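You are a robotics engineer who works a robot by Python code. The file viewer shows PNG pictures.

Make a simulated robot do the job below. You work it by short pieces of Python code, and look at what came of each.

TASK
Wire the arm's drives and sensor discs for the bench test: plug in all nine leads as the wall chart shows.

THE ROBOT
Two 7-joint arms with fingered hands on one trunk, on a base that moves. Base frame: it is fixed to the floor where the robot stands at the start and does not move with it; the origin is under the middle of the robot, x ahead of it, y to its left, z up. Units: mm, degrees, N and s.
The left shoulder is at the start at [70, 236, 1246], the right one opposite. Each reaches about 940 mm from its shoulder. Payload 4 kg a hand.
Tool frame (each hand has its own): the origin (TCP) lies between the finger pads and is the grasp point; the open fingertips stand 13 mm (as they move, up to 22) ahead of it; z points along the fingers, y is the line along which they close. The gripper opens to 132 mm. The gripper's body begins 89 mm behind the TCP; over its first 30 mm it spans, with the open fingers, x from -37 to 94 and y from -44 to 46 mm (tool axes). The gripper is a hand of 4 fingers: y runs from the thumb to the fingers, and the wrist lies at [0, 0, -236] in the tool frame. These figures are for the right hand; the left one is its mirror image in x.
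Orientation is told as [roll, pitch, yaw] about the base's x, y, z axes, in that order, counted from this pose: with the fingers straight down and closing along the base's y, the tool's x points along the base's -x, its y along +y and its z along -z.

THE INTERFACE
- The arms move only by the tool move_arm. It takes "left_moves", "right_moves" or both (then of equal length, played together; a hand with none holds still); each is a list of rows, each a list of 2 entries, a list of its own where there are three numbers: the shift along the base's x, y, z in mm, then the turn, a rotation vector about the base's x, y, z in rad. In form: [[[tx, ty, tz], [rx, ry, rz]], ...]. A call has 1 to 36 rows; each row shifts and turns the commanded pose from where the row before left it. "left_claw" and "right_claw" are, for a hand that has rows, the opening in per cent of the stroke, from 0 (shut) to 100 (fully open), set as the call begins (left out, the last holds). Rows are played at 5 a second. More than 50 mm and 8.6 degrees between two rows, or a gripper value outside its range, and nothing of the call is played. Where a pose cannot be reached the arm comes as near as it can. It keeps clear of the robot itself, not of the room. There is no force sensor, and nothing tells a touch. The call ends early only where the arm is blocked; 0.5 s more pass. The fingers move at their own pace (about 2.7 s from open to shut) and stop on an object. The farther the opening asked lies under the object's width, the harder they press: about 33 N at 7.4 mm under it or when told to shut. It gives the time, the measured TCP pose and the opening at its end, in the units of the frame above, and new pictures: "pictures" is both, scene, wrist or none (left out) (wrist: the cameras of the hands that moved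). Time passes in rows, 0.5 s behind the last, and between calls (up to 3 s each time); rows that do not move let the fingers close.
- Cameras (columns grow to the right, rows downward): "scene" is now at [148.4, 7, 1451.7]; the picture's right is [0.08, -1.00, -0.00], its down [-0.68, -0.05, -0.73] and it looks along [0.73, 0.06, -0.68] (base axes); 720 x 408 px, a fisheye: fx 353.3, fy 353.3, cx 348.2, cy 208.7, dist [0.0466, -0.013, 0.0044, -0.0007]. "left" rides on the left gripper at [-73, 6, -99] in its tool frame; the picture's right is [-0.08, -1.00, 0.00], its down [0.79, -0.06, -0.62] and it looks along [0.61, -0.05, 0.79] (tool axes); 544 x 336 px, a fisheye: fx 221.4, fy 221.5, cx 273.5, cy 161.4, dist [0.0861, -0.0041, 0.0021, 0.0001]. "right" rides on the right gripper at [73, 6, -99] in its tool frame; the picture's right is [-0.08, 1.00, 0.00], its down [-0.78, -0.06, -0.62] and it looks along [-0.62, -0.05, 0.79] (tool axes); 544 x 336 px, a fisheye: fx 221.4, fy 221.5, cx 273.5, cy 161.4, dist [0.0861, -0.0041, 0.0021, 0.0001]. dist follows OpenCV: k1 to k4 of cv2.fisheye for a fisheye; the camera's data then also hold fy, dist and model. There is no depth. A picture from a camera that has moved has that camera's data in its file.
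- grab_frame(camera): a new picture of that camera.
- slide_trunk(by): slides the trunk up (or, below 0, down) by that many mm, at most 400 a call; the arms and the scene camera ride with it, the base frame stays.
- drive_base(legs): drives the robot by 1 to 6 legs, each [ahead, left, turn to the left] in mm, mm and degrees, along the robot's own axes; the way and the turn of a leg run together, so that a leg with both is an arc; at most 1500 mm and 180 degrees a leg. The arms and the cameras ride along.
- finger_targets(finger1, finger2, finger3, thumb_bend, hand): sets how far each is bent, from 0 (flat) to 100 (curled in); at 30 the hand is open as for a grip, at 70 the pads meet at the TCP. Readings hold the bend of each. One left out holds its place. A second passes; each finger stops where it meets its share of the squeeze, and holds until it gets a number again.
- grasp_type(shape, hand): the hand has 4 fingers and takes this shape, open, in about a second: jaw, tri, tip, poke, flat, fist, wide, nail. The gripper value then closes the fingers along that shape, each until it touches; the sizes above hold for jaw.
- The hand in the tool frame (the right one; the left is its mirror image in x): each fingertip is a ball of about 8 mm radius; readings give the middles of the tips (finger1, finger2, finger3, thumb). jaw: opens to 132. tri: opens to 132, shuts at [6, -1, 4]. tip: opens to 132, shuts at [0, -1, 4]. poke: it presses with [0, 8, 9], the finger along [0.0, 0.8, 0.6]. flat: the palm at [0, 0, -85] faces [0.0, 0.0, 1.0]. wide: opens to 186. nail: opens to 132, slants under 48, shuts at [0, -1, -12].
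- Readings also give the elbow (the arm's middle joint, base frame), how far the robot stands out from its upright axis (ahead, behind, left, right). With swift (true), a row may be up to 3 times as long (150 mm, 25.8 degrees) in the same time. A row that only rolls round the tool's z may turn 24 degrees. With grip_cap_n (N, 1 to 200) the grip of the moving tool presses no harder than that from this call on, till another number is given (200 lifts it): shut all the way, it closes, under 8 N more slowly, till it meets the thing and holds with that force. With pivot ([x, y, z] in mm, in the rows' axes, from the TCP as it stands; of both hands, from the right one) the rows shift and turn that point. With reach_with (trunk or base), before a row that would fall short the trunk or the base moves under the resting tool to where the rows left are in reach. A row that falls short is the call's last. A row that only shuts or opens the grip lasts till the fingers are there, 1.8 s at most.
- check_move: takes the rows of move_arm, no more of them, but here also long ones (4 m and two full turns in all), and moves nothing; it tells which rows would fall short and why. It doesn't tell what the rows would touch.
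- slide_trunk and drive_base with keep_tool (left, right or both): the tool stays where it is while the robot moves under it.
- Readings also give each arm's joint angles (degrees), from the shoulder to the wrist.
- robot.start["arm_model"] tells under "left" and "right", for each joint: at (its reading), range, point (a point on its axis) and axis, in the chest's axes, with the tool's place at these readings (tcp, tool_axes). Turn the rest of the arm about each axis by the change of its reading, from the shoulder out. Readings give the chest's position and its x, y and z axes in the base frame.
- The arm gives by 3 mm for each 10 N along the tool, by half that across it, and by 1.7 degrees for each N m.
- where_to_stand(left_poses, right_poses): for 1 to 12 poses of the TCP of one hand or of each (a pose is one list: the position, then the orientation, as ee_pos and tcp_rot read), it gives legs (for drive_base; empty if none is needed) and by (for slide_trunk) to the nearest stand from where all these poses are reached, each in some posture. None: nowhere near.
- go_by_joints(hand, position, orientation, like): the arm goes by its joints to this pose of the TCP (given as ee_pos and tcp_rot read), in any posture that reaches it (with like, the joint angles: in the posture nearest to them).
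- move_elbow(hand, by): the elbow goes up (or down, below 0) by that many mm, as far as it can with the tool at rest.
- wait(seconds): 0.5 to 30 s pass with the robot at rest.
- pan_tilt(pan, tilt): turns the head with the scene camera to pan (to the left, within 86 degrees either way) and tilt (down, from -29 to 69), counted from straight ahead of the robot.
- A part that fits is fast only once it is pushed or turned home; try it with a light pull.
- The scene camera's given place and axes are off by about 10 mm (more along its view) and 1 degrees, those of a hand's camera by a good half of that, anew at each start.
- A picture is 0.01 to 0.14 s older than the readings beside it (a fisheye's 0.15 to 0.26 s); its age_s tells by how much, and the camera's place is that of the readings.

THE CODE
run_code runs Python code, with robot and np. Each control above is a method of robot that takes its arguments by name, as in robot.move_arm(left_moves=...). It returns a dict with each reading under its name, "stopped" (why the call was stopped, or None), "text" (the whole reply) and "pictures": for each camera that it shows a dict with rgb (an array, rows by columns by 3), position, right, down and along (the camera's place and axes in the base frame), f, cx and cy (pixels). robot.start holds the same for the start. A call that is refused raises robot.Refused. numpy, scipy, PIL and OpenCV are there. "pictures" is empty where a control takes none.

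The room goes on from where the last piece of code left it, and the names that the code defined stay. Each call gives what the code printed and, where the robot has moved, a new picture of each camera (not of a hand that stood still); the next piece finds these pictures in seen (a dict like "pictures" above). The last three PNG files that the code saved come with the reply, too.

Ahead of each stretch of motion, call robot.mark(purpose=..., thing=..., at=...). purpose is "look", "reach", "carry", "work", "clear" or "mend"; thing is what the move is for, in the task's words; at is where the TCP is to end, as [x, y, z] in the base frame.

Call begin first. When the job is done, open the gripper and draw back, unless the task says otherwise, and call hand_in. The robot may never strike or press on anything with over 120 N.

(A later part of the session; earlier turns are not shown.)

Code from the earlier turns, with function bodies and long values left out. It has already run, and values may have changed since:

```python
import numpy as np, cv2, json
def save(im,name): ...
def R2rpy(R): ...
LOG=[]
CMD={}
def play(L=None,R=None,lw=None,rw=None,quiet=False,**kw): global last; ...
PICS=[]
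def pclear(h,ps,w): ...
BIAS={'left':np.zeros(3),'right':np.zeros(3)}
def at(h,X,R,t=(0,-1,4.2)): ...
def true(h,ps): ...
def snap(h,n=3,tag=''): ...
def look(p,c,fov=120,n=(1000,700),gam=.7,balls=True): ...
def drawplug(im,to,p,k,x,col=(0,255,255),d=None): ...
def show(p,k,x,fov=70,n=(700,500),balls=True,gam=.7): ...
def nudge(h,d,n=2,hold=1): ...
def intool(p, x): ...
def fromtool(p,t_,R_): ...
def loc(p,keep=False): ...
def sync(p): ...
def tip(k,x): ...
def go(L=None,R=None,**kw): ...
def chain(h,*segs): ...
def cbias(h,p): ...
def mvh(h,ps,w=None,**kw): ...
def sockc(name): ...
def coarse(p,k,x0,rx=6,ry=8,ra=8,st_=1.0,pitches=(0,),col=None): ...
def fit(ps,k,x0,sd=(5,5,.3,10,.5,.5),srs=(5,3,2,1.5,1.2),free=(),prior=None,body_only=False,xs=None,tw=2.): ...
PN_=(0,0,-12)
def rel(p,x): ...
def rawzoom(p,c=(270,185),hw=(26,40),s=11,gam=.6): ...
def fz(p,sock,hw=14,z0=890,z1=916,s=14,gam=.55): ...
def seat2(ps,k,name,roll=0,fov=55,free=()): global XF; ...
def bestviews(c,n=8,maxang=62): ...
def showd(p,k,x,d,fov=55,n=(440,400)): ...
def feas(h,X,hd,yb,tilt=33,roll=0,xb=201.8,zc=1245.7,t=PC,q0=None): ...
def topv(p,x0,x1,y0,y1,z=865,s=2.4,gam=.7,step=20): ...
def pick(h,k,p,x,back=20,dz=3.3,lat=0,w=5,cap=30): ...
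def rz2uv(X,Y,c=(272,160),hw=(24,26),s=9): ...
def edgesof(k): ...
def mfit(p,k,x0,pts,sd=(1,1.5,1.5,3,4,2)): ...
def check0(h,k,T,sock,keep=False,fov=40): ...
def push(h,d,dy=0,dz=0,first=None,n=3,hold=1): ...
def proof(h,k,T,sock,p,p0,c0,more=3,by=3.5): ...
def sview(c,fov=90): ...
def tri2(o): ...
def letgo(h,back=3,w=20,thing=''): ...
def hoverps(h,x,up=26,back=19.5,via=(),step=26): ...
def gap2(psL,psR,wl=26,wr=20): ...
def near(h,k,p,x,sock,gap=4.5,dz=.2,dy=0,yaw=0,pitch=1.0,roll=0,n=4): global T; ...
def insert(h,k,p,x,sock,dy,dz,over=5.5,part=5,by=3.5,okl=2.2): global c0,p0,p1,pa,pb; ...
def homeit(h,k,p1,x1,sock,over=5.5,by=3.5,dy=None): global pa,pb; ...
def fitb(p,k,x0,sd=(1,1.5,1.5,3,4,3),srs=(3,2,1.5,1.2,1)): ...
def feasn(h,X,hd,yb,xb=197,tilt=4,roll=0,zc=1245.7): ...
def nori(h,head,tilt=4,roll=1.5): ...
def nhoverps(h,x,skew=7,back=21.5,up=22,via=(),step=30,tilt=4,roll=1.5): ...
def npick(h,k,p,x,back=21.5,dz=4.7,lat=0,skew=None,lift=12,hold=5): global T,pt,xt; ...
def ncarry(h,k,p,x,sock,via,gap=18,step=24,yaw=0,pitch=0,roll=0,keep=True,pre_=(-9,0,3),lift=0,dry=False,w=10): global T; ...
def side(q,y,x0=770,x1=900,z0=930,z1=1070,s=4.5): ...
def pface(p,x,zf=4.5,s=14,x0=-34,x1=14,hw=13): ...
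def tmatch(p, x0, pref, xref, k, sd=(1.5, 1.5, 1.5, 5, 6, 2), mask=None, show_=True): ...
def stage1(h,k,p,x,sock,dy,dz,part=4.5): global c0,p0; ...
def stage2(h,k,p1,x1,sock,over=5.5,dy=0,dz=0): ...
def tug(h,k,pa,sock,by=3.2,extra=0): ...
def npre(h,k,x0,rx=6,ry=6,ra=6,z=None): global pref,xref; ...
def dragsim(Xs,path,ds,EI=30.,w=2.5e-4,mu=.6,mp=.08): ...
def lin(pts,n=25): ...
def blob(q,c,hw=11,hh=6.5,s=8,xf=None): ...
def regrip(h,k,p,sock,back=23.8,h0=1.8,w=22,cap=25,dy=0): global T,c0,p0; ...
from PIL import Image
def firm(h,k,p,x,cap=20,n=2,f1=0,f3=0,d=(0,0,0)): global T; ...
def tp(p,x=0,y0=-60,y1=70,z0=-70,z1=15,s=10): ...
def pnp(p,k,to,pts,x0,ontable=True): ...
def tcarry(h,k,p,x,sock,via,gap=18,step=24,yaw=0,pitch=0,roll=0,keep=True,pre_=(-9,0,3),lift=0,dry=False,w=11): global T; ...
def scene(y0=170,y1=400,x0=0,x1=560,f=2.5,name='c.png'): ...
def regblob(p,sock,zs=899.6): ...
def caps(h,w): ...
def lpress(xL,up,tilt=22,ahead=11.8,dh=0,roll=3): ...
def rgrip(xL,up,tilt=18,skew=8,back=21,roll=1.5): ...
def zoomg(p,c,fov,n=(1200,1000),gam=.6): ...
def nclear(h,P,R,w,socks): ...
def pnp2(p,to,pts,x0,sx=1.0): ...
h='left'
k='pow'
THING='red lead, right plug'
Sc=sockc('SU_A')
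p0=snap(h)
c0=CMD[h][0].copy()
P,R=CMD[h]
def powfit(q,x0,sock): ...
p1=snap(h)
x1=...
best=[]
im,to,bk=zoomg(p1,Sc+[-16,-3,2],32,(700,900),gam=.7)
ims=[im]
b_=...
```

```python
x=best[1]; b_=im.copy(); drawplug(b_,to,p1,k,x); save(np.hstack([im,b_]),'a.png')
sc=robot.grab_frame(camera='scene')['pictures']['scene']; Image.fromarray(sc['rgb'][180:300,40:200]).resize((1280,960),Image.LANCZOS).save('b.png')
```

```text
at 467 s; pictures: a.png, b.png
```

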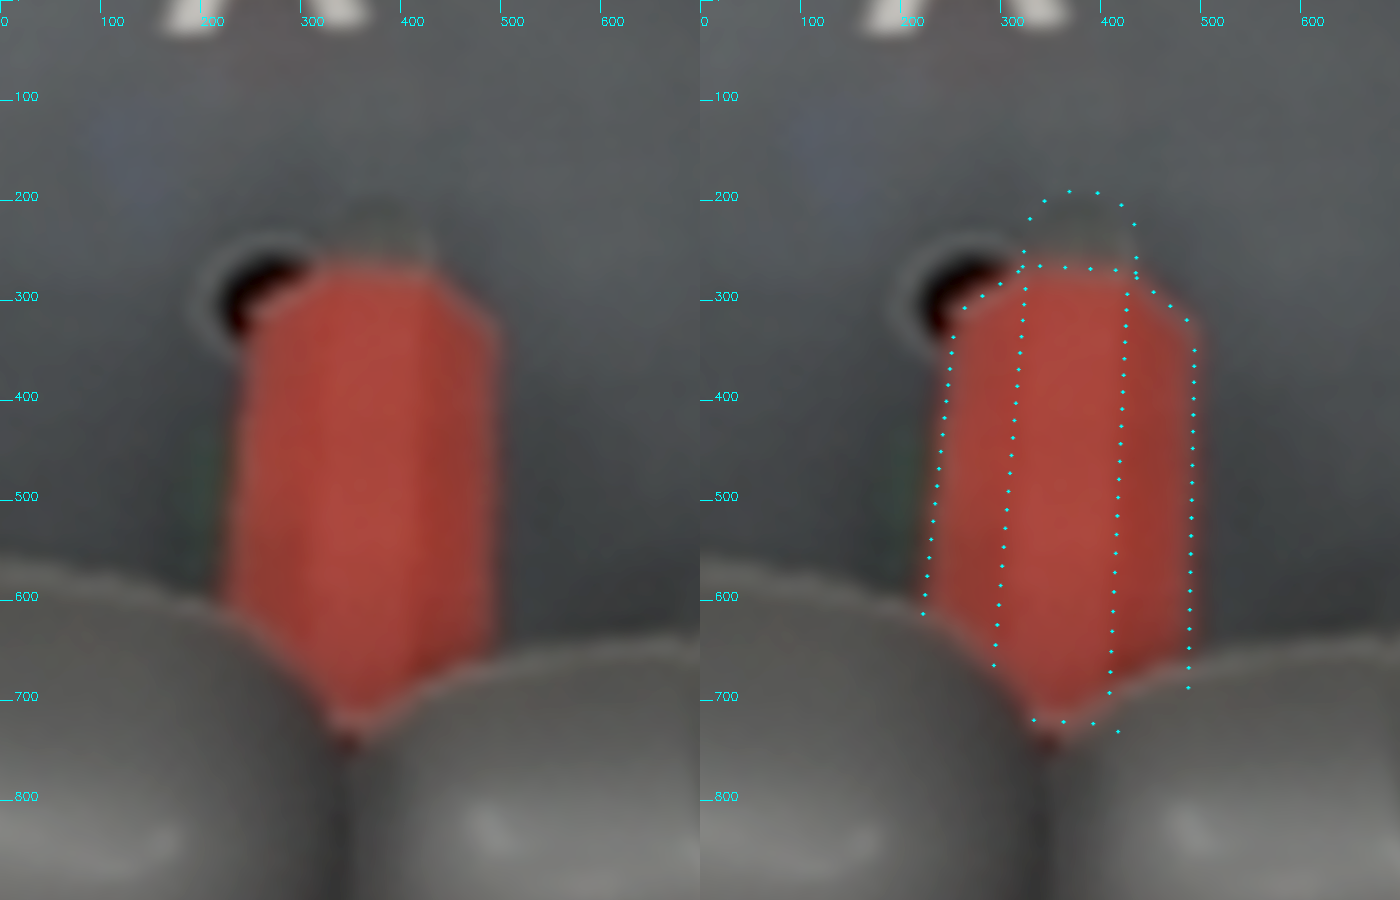

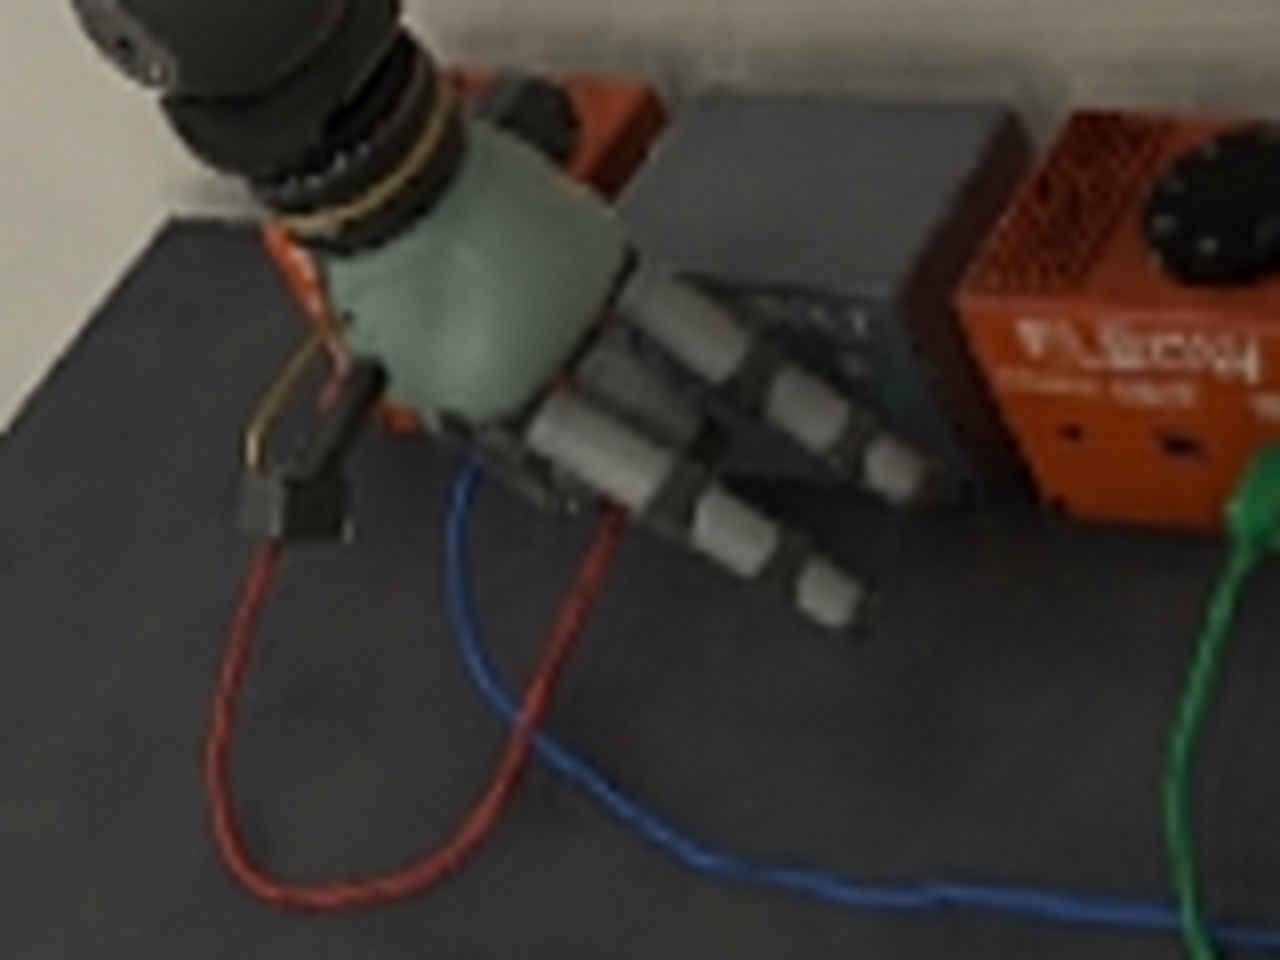

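```python
T=intool(p1,x); cbias(h,p1); c=p1['P']+p1['R']@np.array(PN_,float)
robot.mark(purpose='mend',thing=THING,at=[712,395,858])
ps=chain(h,([at(h,c+[-16,-3,0],nori(h,-8,4,2),PN_),at(h,(715,410,893),nori(h,-34,0,2.5),PN_)],14),([at(h,(712,398,871.5),nori(h,-42,-2,2.5),PN_)],9)); pclear(h,true(h,ps),4); mvh(h,ps,quiet=True)
r=mvh(h,[CMD[h]]*3,w=25,quiet=True); print(r['left_grip_width'],r['left_bend'])
mvh(h,chain(h,([at(h,(714,396,888),nori(h,-46,14,2.5),PN_)],8)),quiet=True)
p=snap(h); loc(p); sync(p); cbias(h,p); save(topv(p,650,790,320,470,z=866,s=6),'b.png')
```

```text
bias [-0.1 -0.3 -1.6]
clear (box,table) {'thumb': (38.4, 1.6), 'finger': (47.8, 2.4), 'rear': (78.1, 8.3), 'front': (32.8, 6.6), 'cam': (119.0, 89.2), 'palm': (31.6, 81.4)}
26.1 [1.0, 68.0, 1.0, 50.0]
loc 261 n 41 [-0.23, -1.62, -0.73, 0.15, 0.16, -0.0] med 0.15
bias [-1.2  1.1 -1.9]
at 472 s; pictures: scene, left, b.png
```

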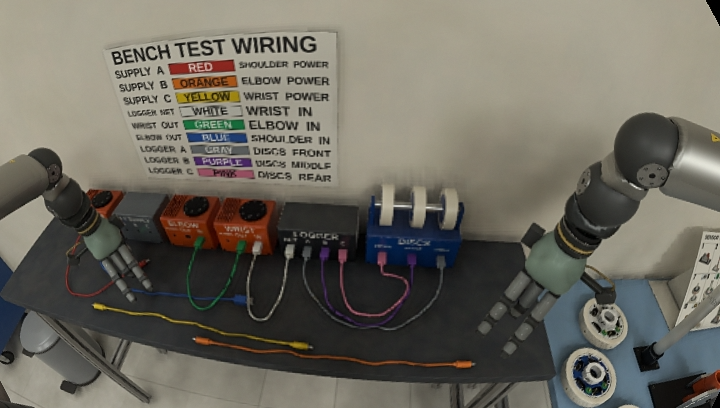

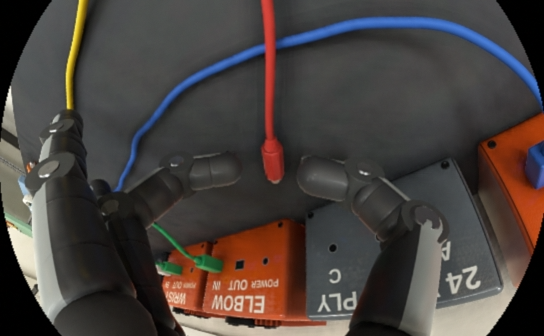

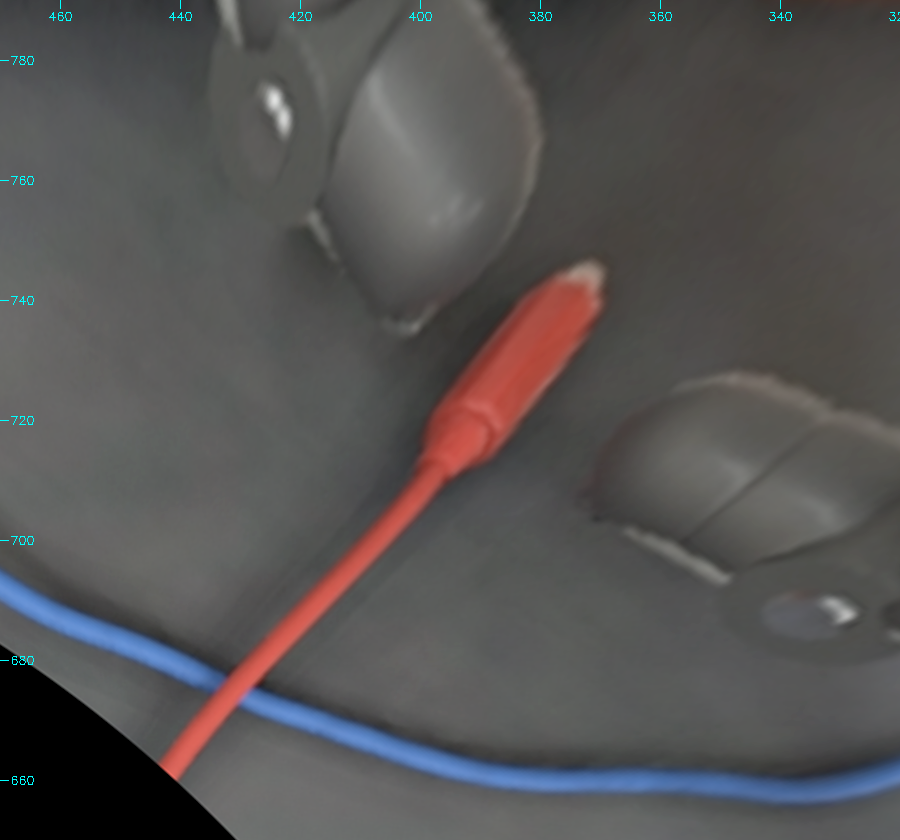

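```python
p,x=npre(h,k,np.r_[738,377,866.2,-38,0,0],rx=5,ry=5,ra=6)
robot.mark(purpose='reach',thing=THING,at=list(x[:3]))
p,x=npick(h,k,p,x,back=23.0,dz=3.3,lat=.8,skew=5,lift=12,hold=5)
```

```text
loc 262 n 41 [-0.24, -1.61, -0.73, 0.15, 0.16, -0.01] med 0.15
bias [-1.2  1.1 -1.9]
fit pow [735.7, 378.8, 866.3, -38.1, -0.1, 13.5] sd [0.3, 0.3, 0.3, 0.4, 0.3, 7.4] inl 0.78
pinch in plug frame [-29.4   0.6  21.4] plug ypr with hand upright [  7.9 -13.3  17.9]
pinch [713.  397.4 887.7] [[0.6, 20.4, -11.7], [-0.1, -22.9, -12.9]]
down by [  5.2  -3.7 -18.1] turn 2.085471205094052
6.8 [6.0, 74.0, 19.0, 56.0]
loc 263 n 34 [-0.46, 0.87, 0.33, -0.02, 0.03, 0.1] med 0.19
fit pow [736.4, 379.9, 866.3, -39.3, -1.0, 16.0] sd [0.9, 0.8, 0.7, 0.4, 0.5, 3.1] inl 0.72
pinch in plug frame [-20.9  -2.1   4. ] plug ypr with hand upright [  4.7 -14.6  20.1]
6.8 [13.0, 74.0, 22.0, 56.0]
loc 264 n 44 [0.6, -1.42, 1.71, 0.07, -0.02, 0.0] med 0.15
fit pow [736.7, 380.2, 876.8, -39.3, -2.3, 14.3] sd [0.4, 0.4, 0.4, 0.4, 0.4, 2.6] inl 0.66
pinch in plug frame [-21.2  -2.2   3.1] plug ypr with hand upright [  4.7 -16.   17.9]
at 476 s; pictures: scene, left, a.png
```

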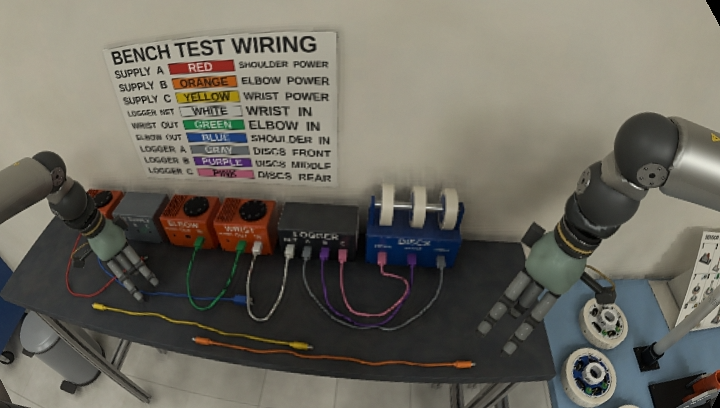

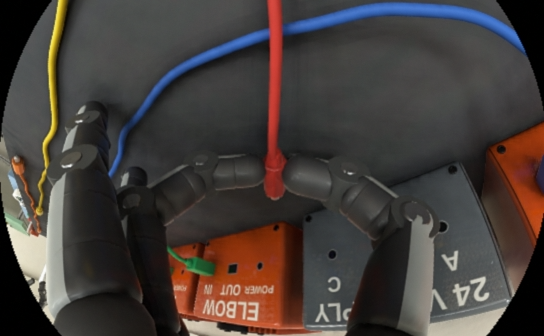

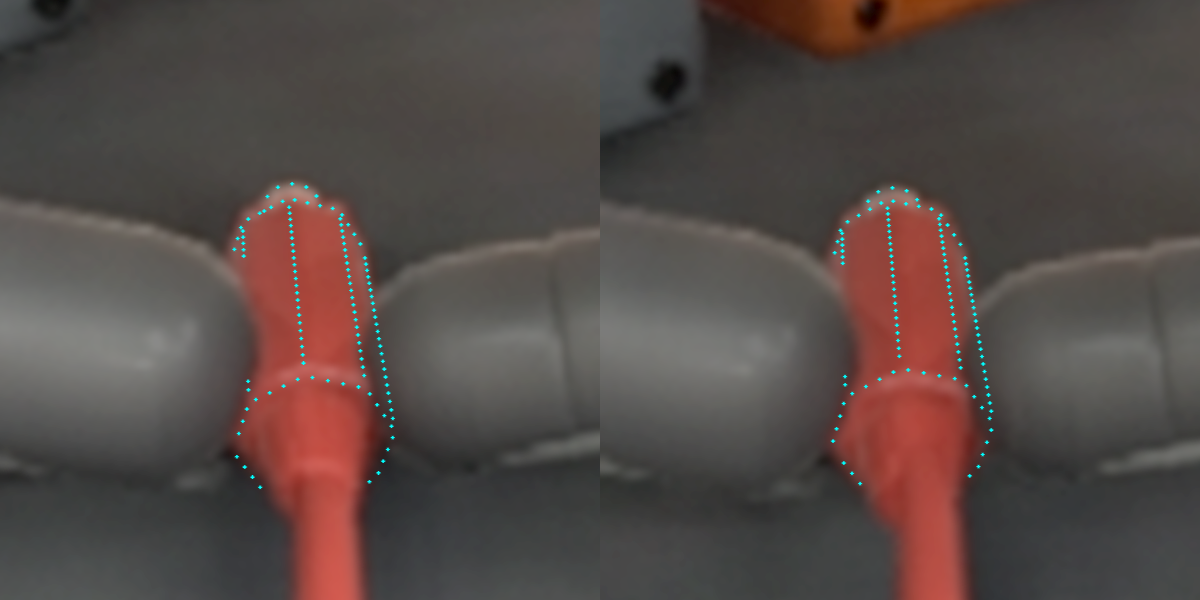

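```python
import inspect
q=snap('left'); loc(q); sync(q); xq=fit([q],k,fromtool(q,*intool(p,x)),sd=(1,1,1,3,4,8),srs=(2.5,2,1.5,1.2,1)); rel(q,xq)
print(q['tips'], q['P'], R2rpy(q['R']), CMD[h][0], BIAS[h])
save(np.hstack([show(q,k,xq,50,(600,600),False),look(q,xq[:3]+[20,20,0],120,(900,600))[0]]),'a.png')
sc=scene()
```

```text
loc 265 n 44 [0.61, -1.43, 1.74, 0.06, -0.02, 0.01] med 0.14
fit pow [736.8, 380.1, 876.7, -39.3, -2.3, 14.0] sd [0.5, 0.5, 0.4, 0.4, 0.4, 2.6] inl 0.67
pinch in plug frame [-21.3  -2.1   3.1] plug ypr with hand upright [  4.8 -16.   17.7]
[[-22.6  91.6  -3.5]
 [  0.4   8.5 -11.3]
 [ 21.8  82.8   0.8]
 [  0.3 -15.6 -13. ]] [720.8 389.5 869.1] [  2.6  13.9 136.8] [721.  390.2 871.8] [-1.2  1.1 -1.9]
at 476 s; pictures: a.png, c.png
```

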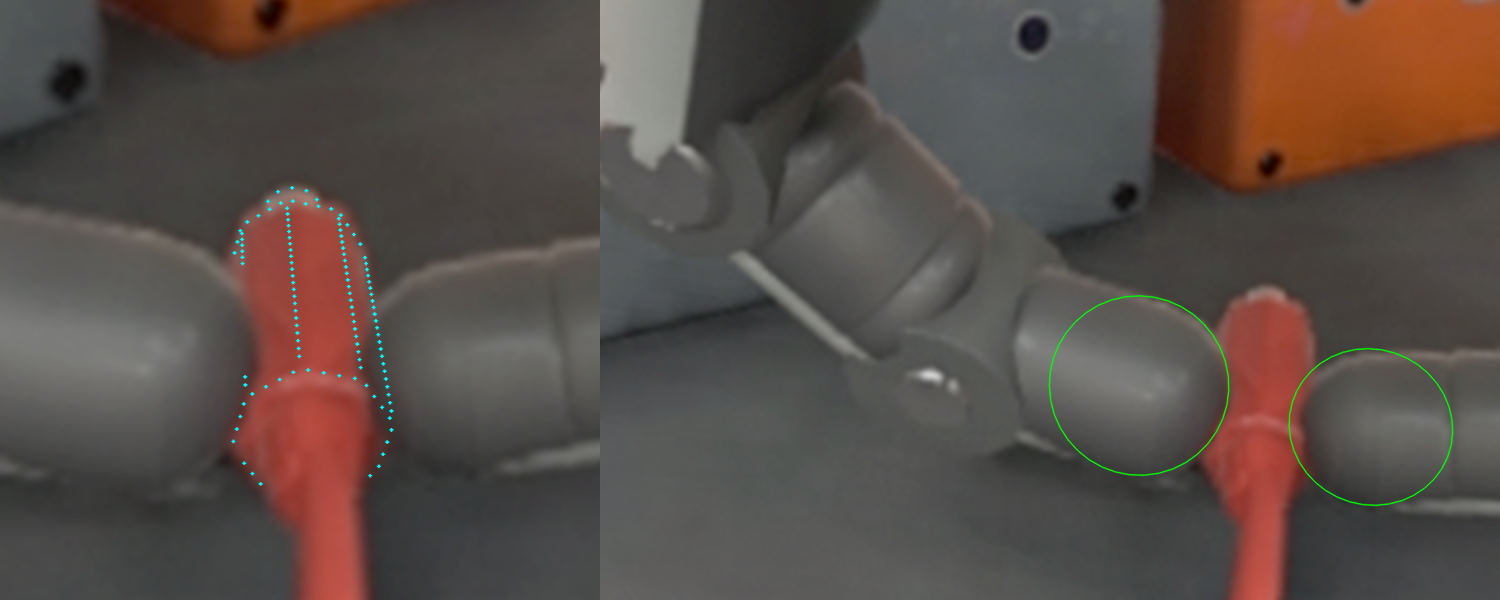

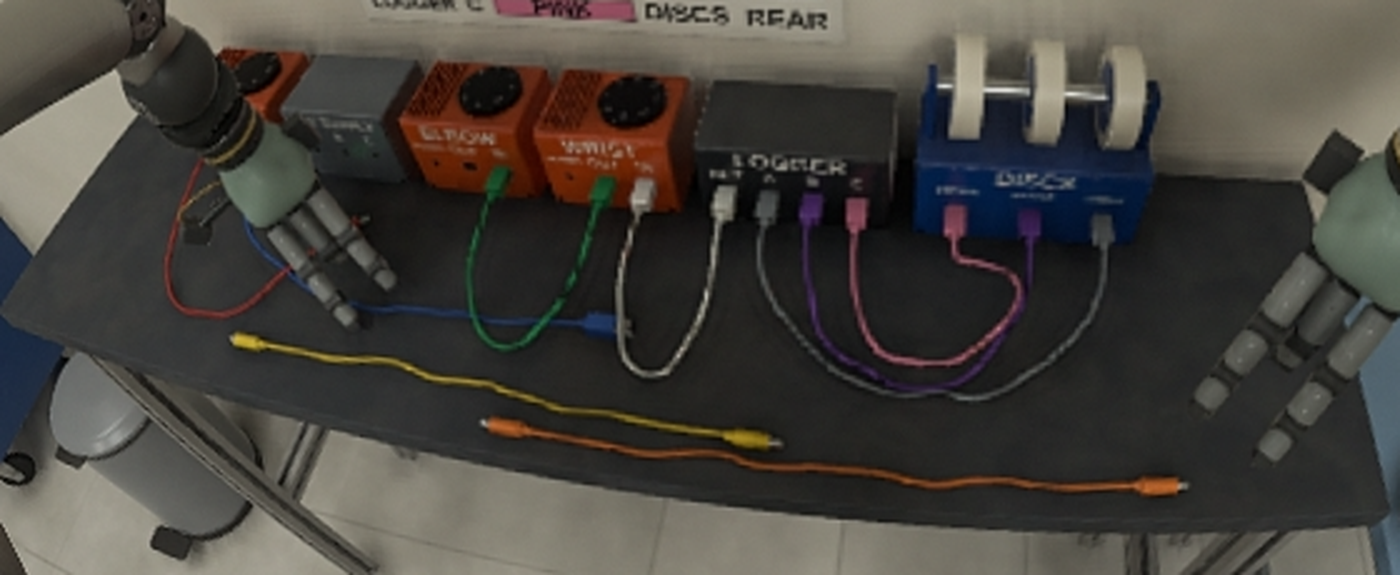

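```python
robot.mark(purpose='carry',thing=THING+' to SUPPLY A',at=[765,455,895])
p,x=firm(h,k,q,xq,cap=16,d=(0,4,12))
print(p['tips'])
```

```text
4.8 [18.0, 74.0, 25.0, 90.0]
[[-23.3, 101.6, -12.0], [-0.1, 8.8, -11.5], [23.4, 100.2, -9.8], [0.3, -15.6, -13.0]] [1.0, 74.0, 4.0, 90.0]
loc 266 n 39 [-0.82, 1.09, 1.46, -0.01, 0.05, 0.07] med 0.16
fit pow [735.8, 384.1, 890.2, -40.2, -0.9, 12.1] sd [0.5, 0.5, 0.4, 0.4, 0.4, 2.9] inl 0.66
pinch in plug frame [-21.1  -2.    3.4] plug ypr with hand upright [  3.7 -14.8  15.4]
bias [-0.8 -0.3 -1.5]
[[-23.3 101.6 -12. ]
 [ -0.1   8.8 -11.5]
 [ 23.4 100.2  -9.8]
 [  0.3 -15.6 -13. ]]
at 478 s; pictures: scene, left, a.png
```

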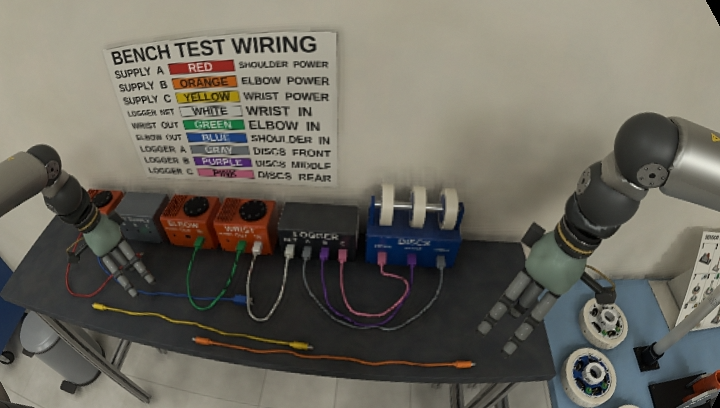

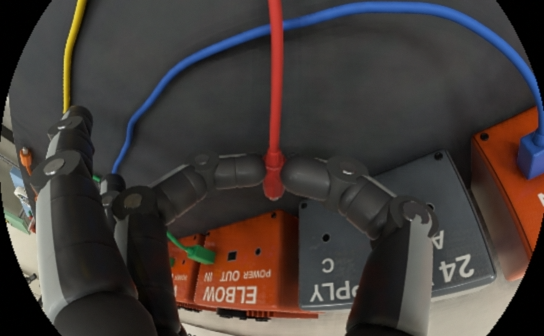

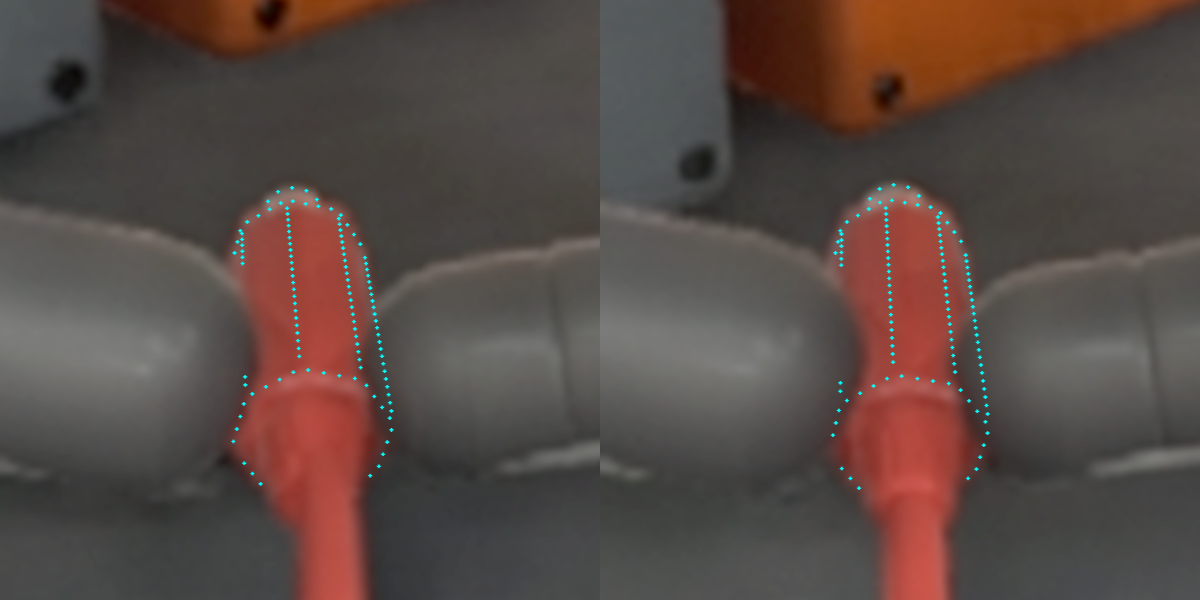

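```python
via=[((728,432,903),-22,14.8,0)]
ncarry(h,k,p,x,'SU_A',via,gap=12,yaw=0,pitch=0,roll=x[5],w=7,pre_=(-8,0,1),dry=True)
p,x=ncarry(h,k,p,x,'SU_A',via,gap=12,yaw=0,pitch=0,roll=x[5],w=7,pre_=(-8,0,1))
```

```text
clear (box,table) {'thumb': (31.9, 27.2), 'finger': (34.8, 27.8), 'rear': (63.2, 25.8), 'front': (19.6, 37.0), 'cam': (127.7, 89.8), 'palm': (41.4, 108.6)}
9 rows; end [  2.4  15.  177.1]
clear (box,table) {'thumb': (11.2, 33.3), 'finger': (14.1, 34.3), 'rear': (42.6, 33.0), 'front': (-0.7, 44.9), 'cam': (107.1, 94.6), 'palm': (27.0, 114.4)}
clear (box,table) {'thumb': (31.9, 27.2), 'finger': (34.8, 27.8), 'rear': (63.2, 25.8), 'front': (19.6, 37.0), 'cam': (127.7, 89.8), 'palm': (41.4, 108.6)}
9 rows; end [  2.4  15.  177.1]
clear (box,table) {'thumb': (11.2, 33.3), 'finger': (14.1, 34.3), 'rear': (42.6, 33.0), 'front': (-0.7, 44.9), 'cam': (107.1, 94.6), 'palm': (27.0, 114.4)}
t 480.0 stopped None base [196.7, -129.6, 0.1] chest [204.2, -127.5, 1246.1]
left [757.9, 453.8, 892.3] [2.3, 15.1, 176.8] w 101.9 q [100.4, 73.1, -114.2, 75.5, -61.6, 8.6, 1.0]
 err left [-1.8  1.6 -0.9] [ 0.1 -0.2 -0.2] None
loc 267 n 32 [0.23, 0.34, 0.88, 0.03, -0.02, 0.0] med 0.15
fit pow [777.9, 455.4, 900.0, -1.0, 0.8, 12.6] sd [0.6, 0.1, 0.3, 0.4, 0.4, 2.5] inl 0.64
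pinch in plug frame [-21.2  -2.1   3.4] plug ypr with hand upright [  2.9 -14.1  15.6]
hand [759.8 453.  891.6] tip off socket [-11.    0.8   0.3] ypr [-1.   0.8 12.6]  | unrefitted [-11.1   1.   -0.1]
at 480 s; pictures: scene, left, a.png
```

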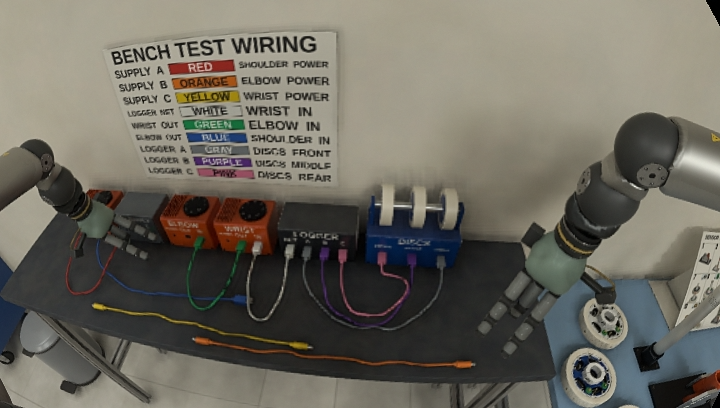

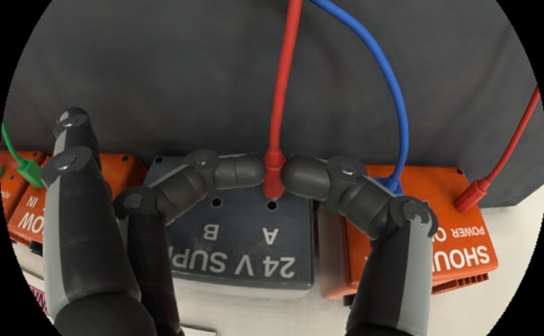

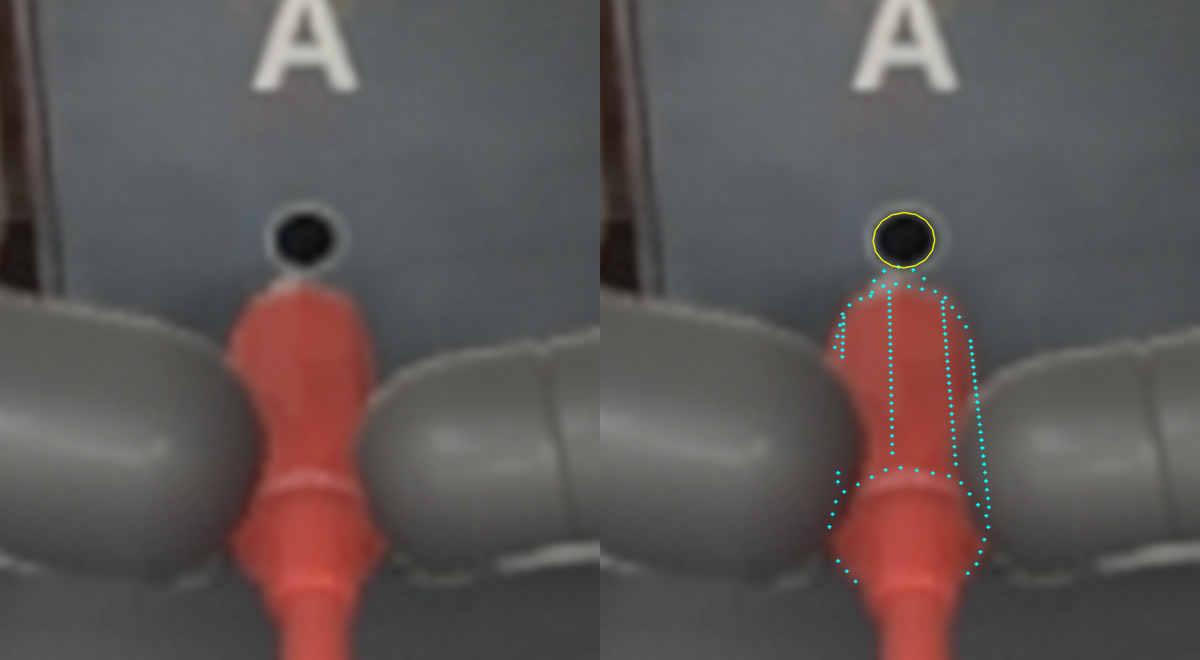

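```python
p,x=near(h,k,p,x,'SU_A',gap=2.0,dz=0.1,dy=0,yaw=0,pitch=-1.3,roll=x[5],n=3)
x=fit([p],k,x,sd=(.7,1,1,3,4,6),srs=(2,1.5,1.2,1)); T=rel(p,x); print(tip(k,x)-sockc('SU_A'))
save(fz(p,'SU_A',hw=12,z0=886,z1=910,s=24),'b.png')
```

```text
loc 268 n 39 [-0.37, 1.63, 0.03, -0.09, -0.05, 0.0] med 0.13
hand [768.4 451.4 892.5] tip off socket [-2.1 -0.3  0.2] ypr [ 0.  -1.3 12.2] tips [[-0.1, 8.8, -11.5], [0.3, -15.6, -13.0]]
fit pow [786.7, 454.3, 899.9, 0.5, -2.3, 18.7] sd [0.5, 0.1, 0.3, 0.3, 0.4, 2.4] inl 0.74
pinch in plug frame [-21.1  -2.    3.4] plug ypr with hand upright [  3.4 -15.1  22.2]
[-2.3 -0.2 -0.3]
at 481 s; pictures: scene, left, a.png, b.png
```

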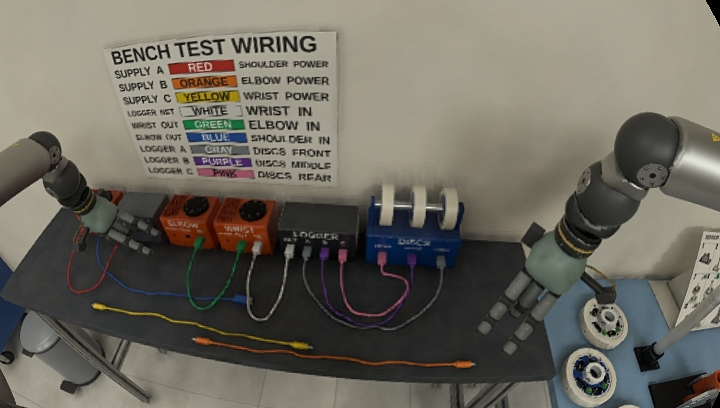

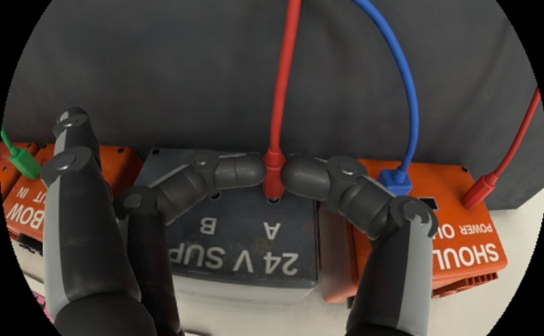

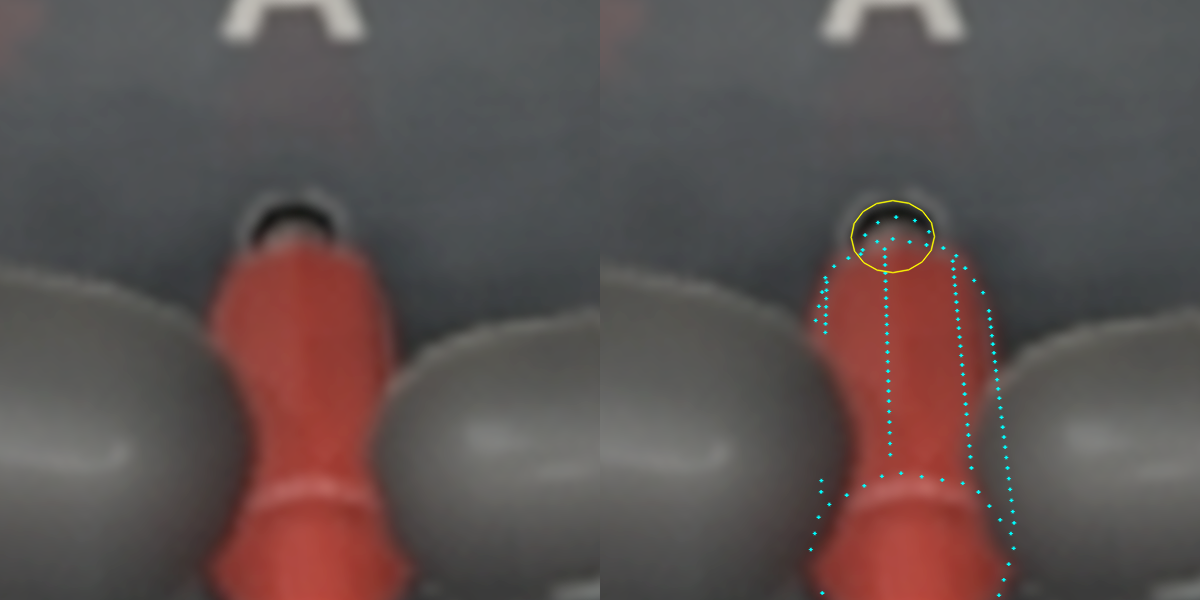

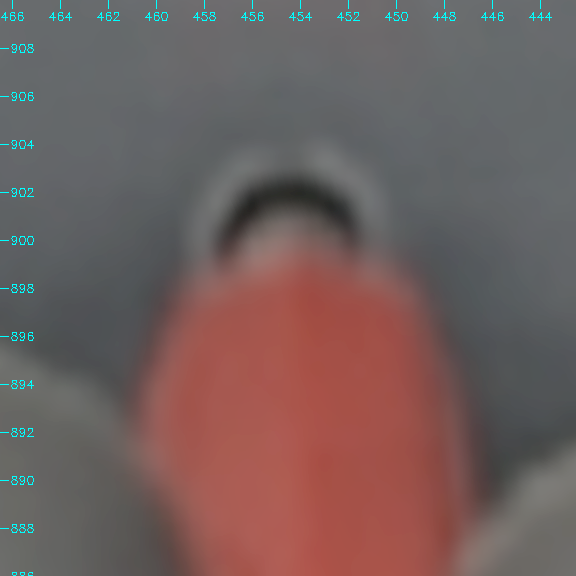

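```python
p1,x1=stage1(h,k,p,x,'SU_A',0.1,0.2,part=5)
save(np.hstack([fz(q_,'SU_A',hw=12,z0=886,z1=910,s=24) for q_ in (p,p1)]),'b.png'); xx=powfit(p1,x1,'SU_A')
```

```text
loc 269 n 38 [-0.83, 0.33, -0.31, -0.02, -0.02, -0.03] med 0.12
hand [772.1 451.9 892.2] tip off socket [ 1.4  0.4 -0.6] ypr [ 0.6 -2.2 18.8] tips [[-0.1, 8.8, -11.5], [0.3, -15.6, -13.0]]
entered: advanced 3.7 of 7.3 [203.9, -126.7, 1245.9]
fit pow [791.2, 454.6, 899.7, 0.2, 0.9, 22.3] sd [0.5, 0.1, 0.3, 0.5, 0.6, 2.1] inl 0.71
   tip [ 2.3  0.1 -0. ] pinch [769.6 455.9 904. ]
at 482 s; pictures: scene, left, a.png, b.png
```

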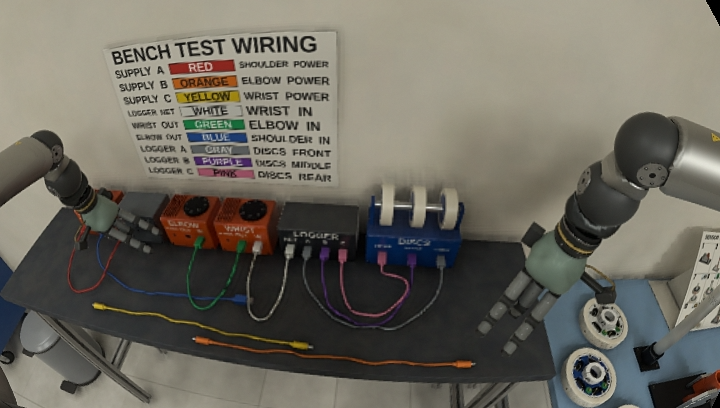

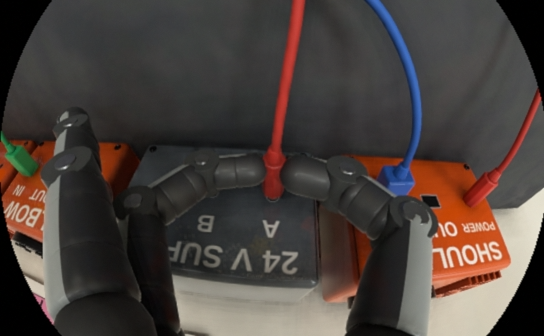

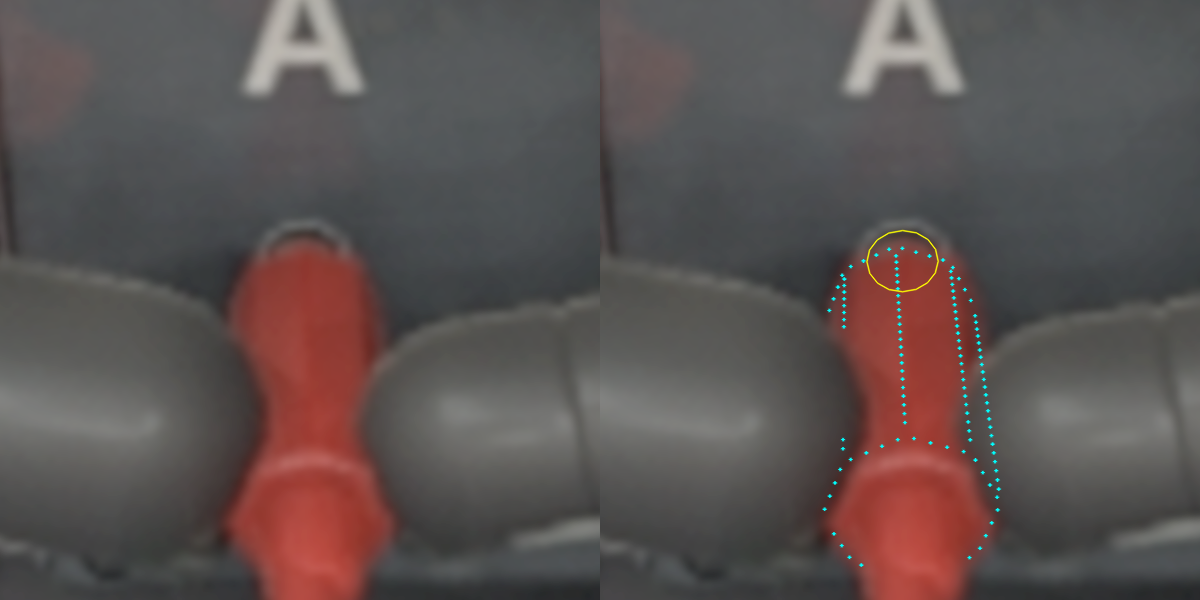

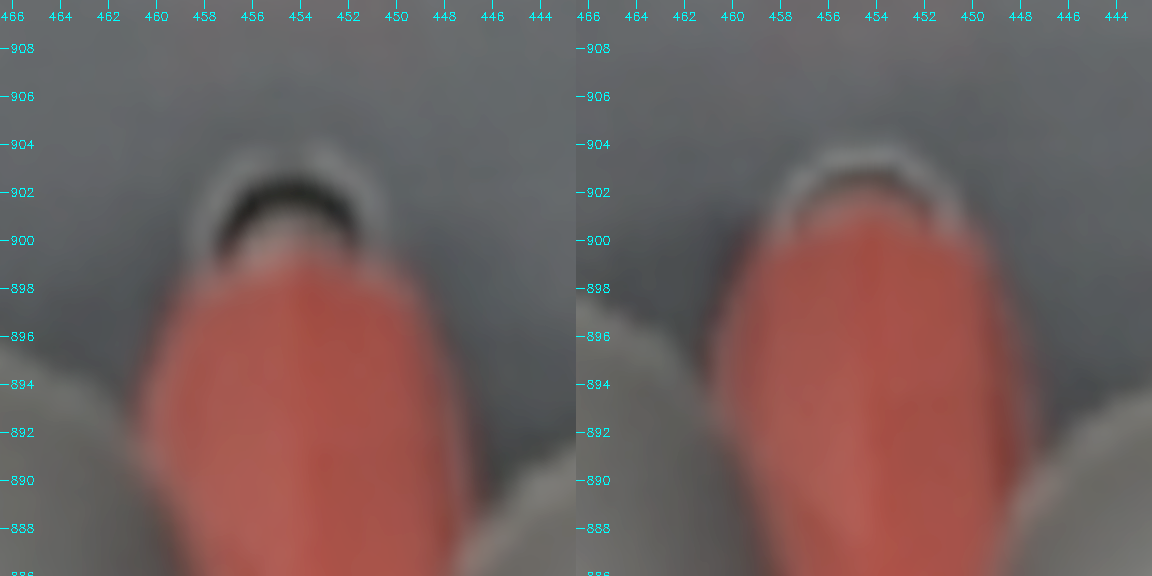

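```python
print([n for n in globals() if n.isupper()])
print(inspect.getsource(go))
for i,q_ in (PICS.items() if isinstance(PICS,dict) else enumerate(PICS)):
    if q_.get('hand')=='left' and 'P' in q_ and q_['P'][0]>735 and 430<q_['P'][1]<620 and q_['P'][2]<930 and q_['id']>200:
        print(q_['id'],np.round(q_['P'],1),np.round(q_.get('P0',q_['P']),1),R2rpy(q_['R']),q_['tips'][[1,3]].tolist())
```

```text
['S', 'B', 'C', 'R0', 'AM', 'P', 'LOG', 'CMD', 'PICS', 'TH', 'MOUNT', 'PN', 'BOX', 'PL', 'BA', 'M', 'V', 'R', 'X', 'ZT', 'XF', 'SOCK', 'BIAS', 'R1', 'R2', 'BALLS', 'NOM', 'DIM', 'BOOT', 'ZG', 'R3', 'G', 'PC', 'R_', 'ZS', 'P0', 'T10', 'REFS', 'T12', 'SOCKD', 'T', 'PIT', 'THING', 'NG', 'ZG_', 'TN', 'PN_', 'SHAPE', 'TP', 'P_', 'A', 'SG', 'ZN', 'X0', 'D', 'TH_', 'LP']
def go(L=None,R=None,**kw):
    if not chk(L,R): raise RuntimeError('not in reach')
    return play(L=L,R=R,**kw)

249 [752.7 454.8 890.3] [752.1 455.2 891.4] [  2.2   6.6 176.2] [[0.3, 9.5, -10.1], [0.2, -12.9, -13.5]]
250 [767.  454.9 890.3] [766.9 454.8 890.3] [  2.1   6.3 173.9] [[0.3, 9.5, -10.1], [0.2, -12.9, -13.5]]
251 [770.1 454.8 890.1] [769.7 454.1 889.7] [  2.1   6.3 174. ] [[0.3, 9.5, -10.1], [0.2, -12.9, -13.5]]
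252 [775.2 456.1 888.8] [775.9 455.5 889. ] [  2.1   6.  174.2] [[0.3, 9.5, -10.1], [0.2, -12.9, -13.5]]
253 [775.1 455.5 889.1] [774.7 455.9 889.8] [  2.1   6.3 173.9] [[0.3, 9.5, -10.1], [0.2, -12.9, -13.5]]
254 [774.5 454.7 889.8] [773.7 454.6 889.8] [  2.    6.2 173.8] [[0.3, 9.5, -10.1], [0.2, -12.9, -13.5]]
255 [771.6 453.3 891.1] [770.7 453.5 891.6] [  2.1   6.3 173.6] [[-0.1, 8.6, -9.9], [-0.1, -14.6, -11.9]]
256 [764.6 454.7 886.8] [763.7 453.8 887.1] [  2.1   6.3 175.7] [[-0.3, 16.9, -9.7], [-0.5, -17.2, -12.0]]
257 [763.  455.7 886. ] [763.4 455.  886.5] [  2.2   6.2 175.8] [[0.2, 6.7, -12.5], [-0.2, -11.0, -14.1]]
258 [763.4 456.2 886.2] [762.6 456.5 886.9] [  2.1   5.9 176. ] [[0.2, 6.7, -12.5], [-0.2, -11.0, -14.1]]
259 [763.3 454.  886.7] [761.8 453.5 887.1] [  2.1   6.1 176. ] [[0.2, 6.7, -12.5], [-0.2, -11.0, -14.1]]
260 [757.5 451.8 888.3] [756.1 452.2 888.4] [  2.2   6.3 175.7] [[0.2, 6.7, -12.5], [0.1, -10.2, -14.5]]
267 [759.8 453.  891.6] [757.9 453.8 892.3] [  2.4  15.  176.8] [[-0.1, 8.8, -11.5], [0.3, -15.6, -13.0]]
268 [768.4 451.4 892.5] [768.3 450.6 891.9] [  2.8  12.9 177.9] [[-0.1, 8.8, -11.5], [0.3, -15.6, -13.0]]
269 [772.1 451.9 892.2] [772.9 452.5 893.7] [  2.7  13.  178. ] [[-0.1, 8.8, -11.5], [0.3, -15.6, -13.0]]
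at 482 s; pictures: none, as the robot has not moved
```

```python
print(type(LOG),len(LOG)); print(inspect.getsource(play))
for i,q_ in (PICS.items() if isinstance(PICS,dict) else enumerate(PICS)):
    if q_.get('hand')=='left' and 'P' in q_ and q_['P'][0]>735 and 560<q_['P'][1]<620 and q_['P'][2]<930:
        print(q_['id'],np.round(q_['P'],1),np.round(q_.get('P0',q_['P']),1),R2rpy(q_['R']),q_['tips'][[1,3]].tolist())
```

```text
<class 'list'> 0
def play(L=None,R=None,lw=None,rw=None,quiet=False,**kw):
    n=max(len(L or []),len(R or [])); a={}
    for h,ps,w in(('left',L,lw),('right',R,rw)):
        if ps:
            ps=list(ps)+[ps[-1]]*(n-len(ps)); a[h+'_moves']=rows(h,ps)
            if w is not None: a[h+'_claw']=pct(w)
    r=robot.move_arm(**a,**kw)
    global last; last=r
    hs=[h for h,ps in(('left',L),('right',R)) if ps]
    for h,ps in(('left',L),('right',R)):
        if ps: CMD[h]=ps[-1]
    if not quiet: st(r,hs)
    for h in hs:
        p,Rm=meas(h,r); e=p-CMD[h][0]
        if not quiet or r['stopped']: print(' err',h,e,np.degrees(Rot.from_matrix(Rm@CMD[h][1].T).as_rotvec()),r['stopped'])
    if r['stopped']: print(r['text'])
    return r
at 482 s; pictures: none, as the robot has not moved
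```

```python
L_=[]
for i,q_ in (PICS.items() if isinstance(PICS,dict) else enumerate(PICS)):
    if q_.get('hand')=='left' and 'P' in q_ and q_['P'][0]>700 and 540<q_['P'][1]<680:
        print(q_['id'],np.round(q_['P'],1),np.round(q_.get('P0',q_['P']),1),R2rpy(q_['R']),q_['tips'][[1,3]].tolist() if 'tips' in q_ else None); L_.append(q_)
print(type(PICS),len(PICS))
```

```text
<class 'list'> 270
at 482 s; pictures: none, as the robot has not moved
```

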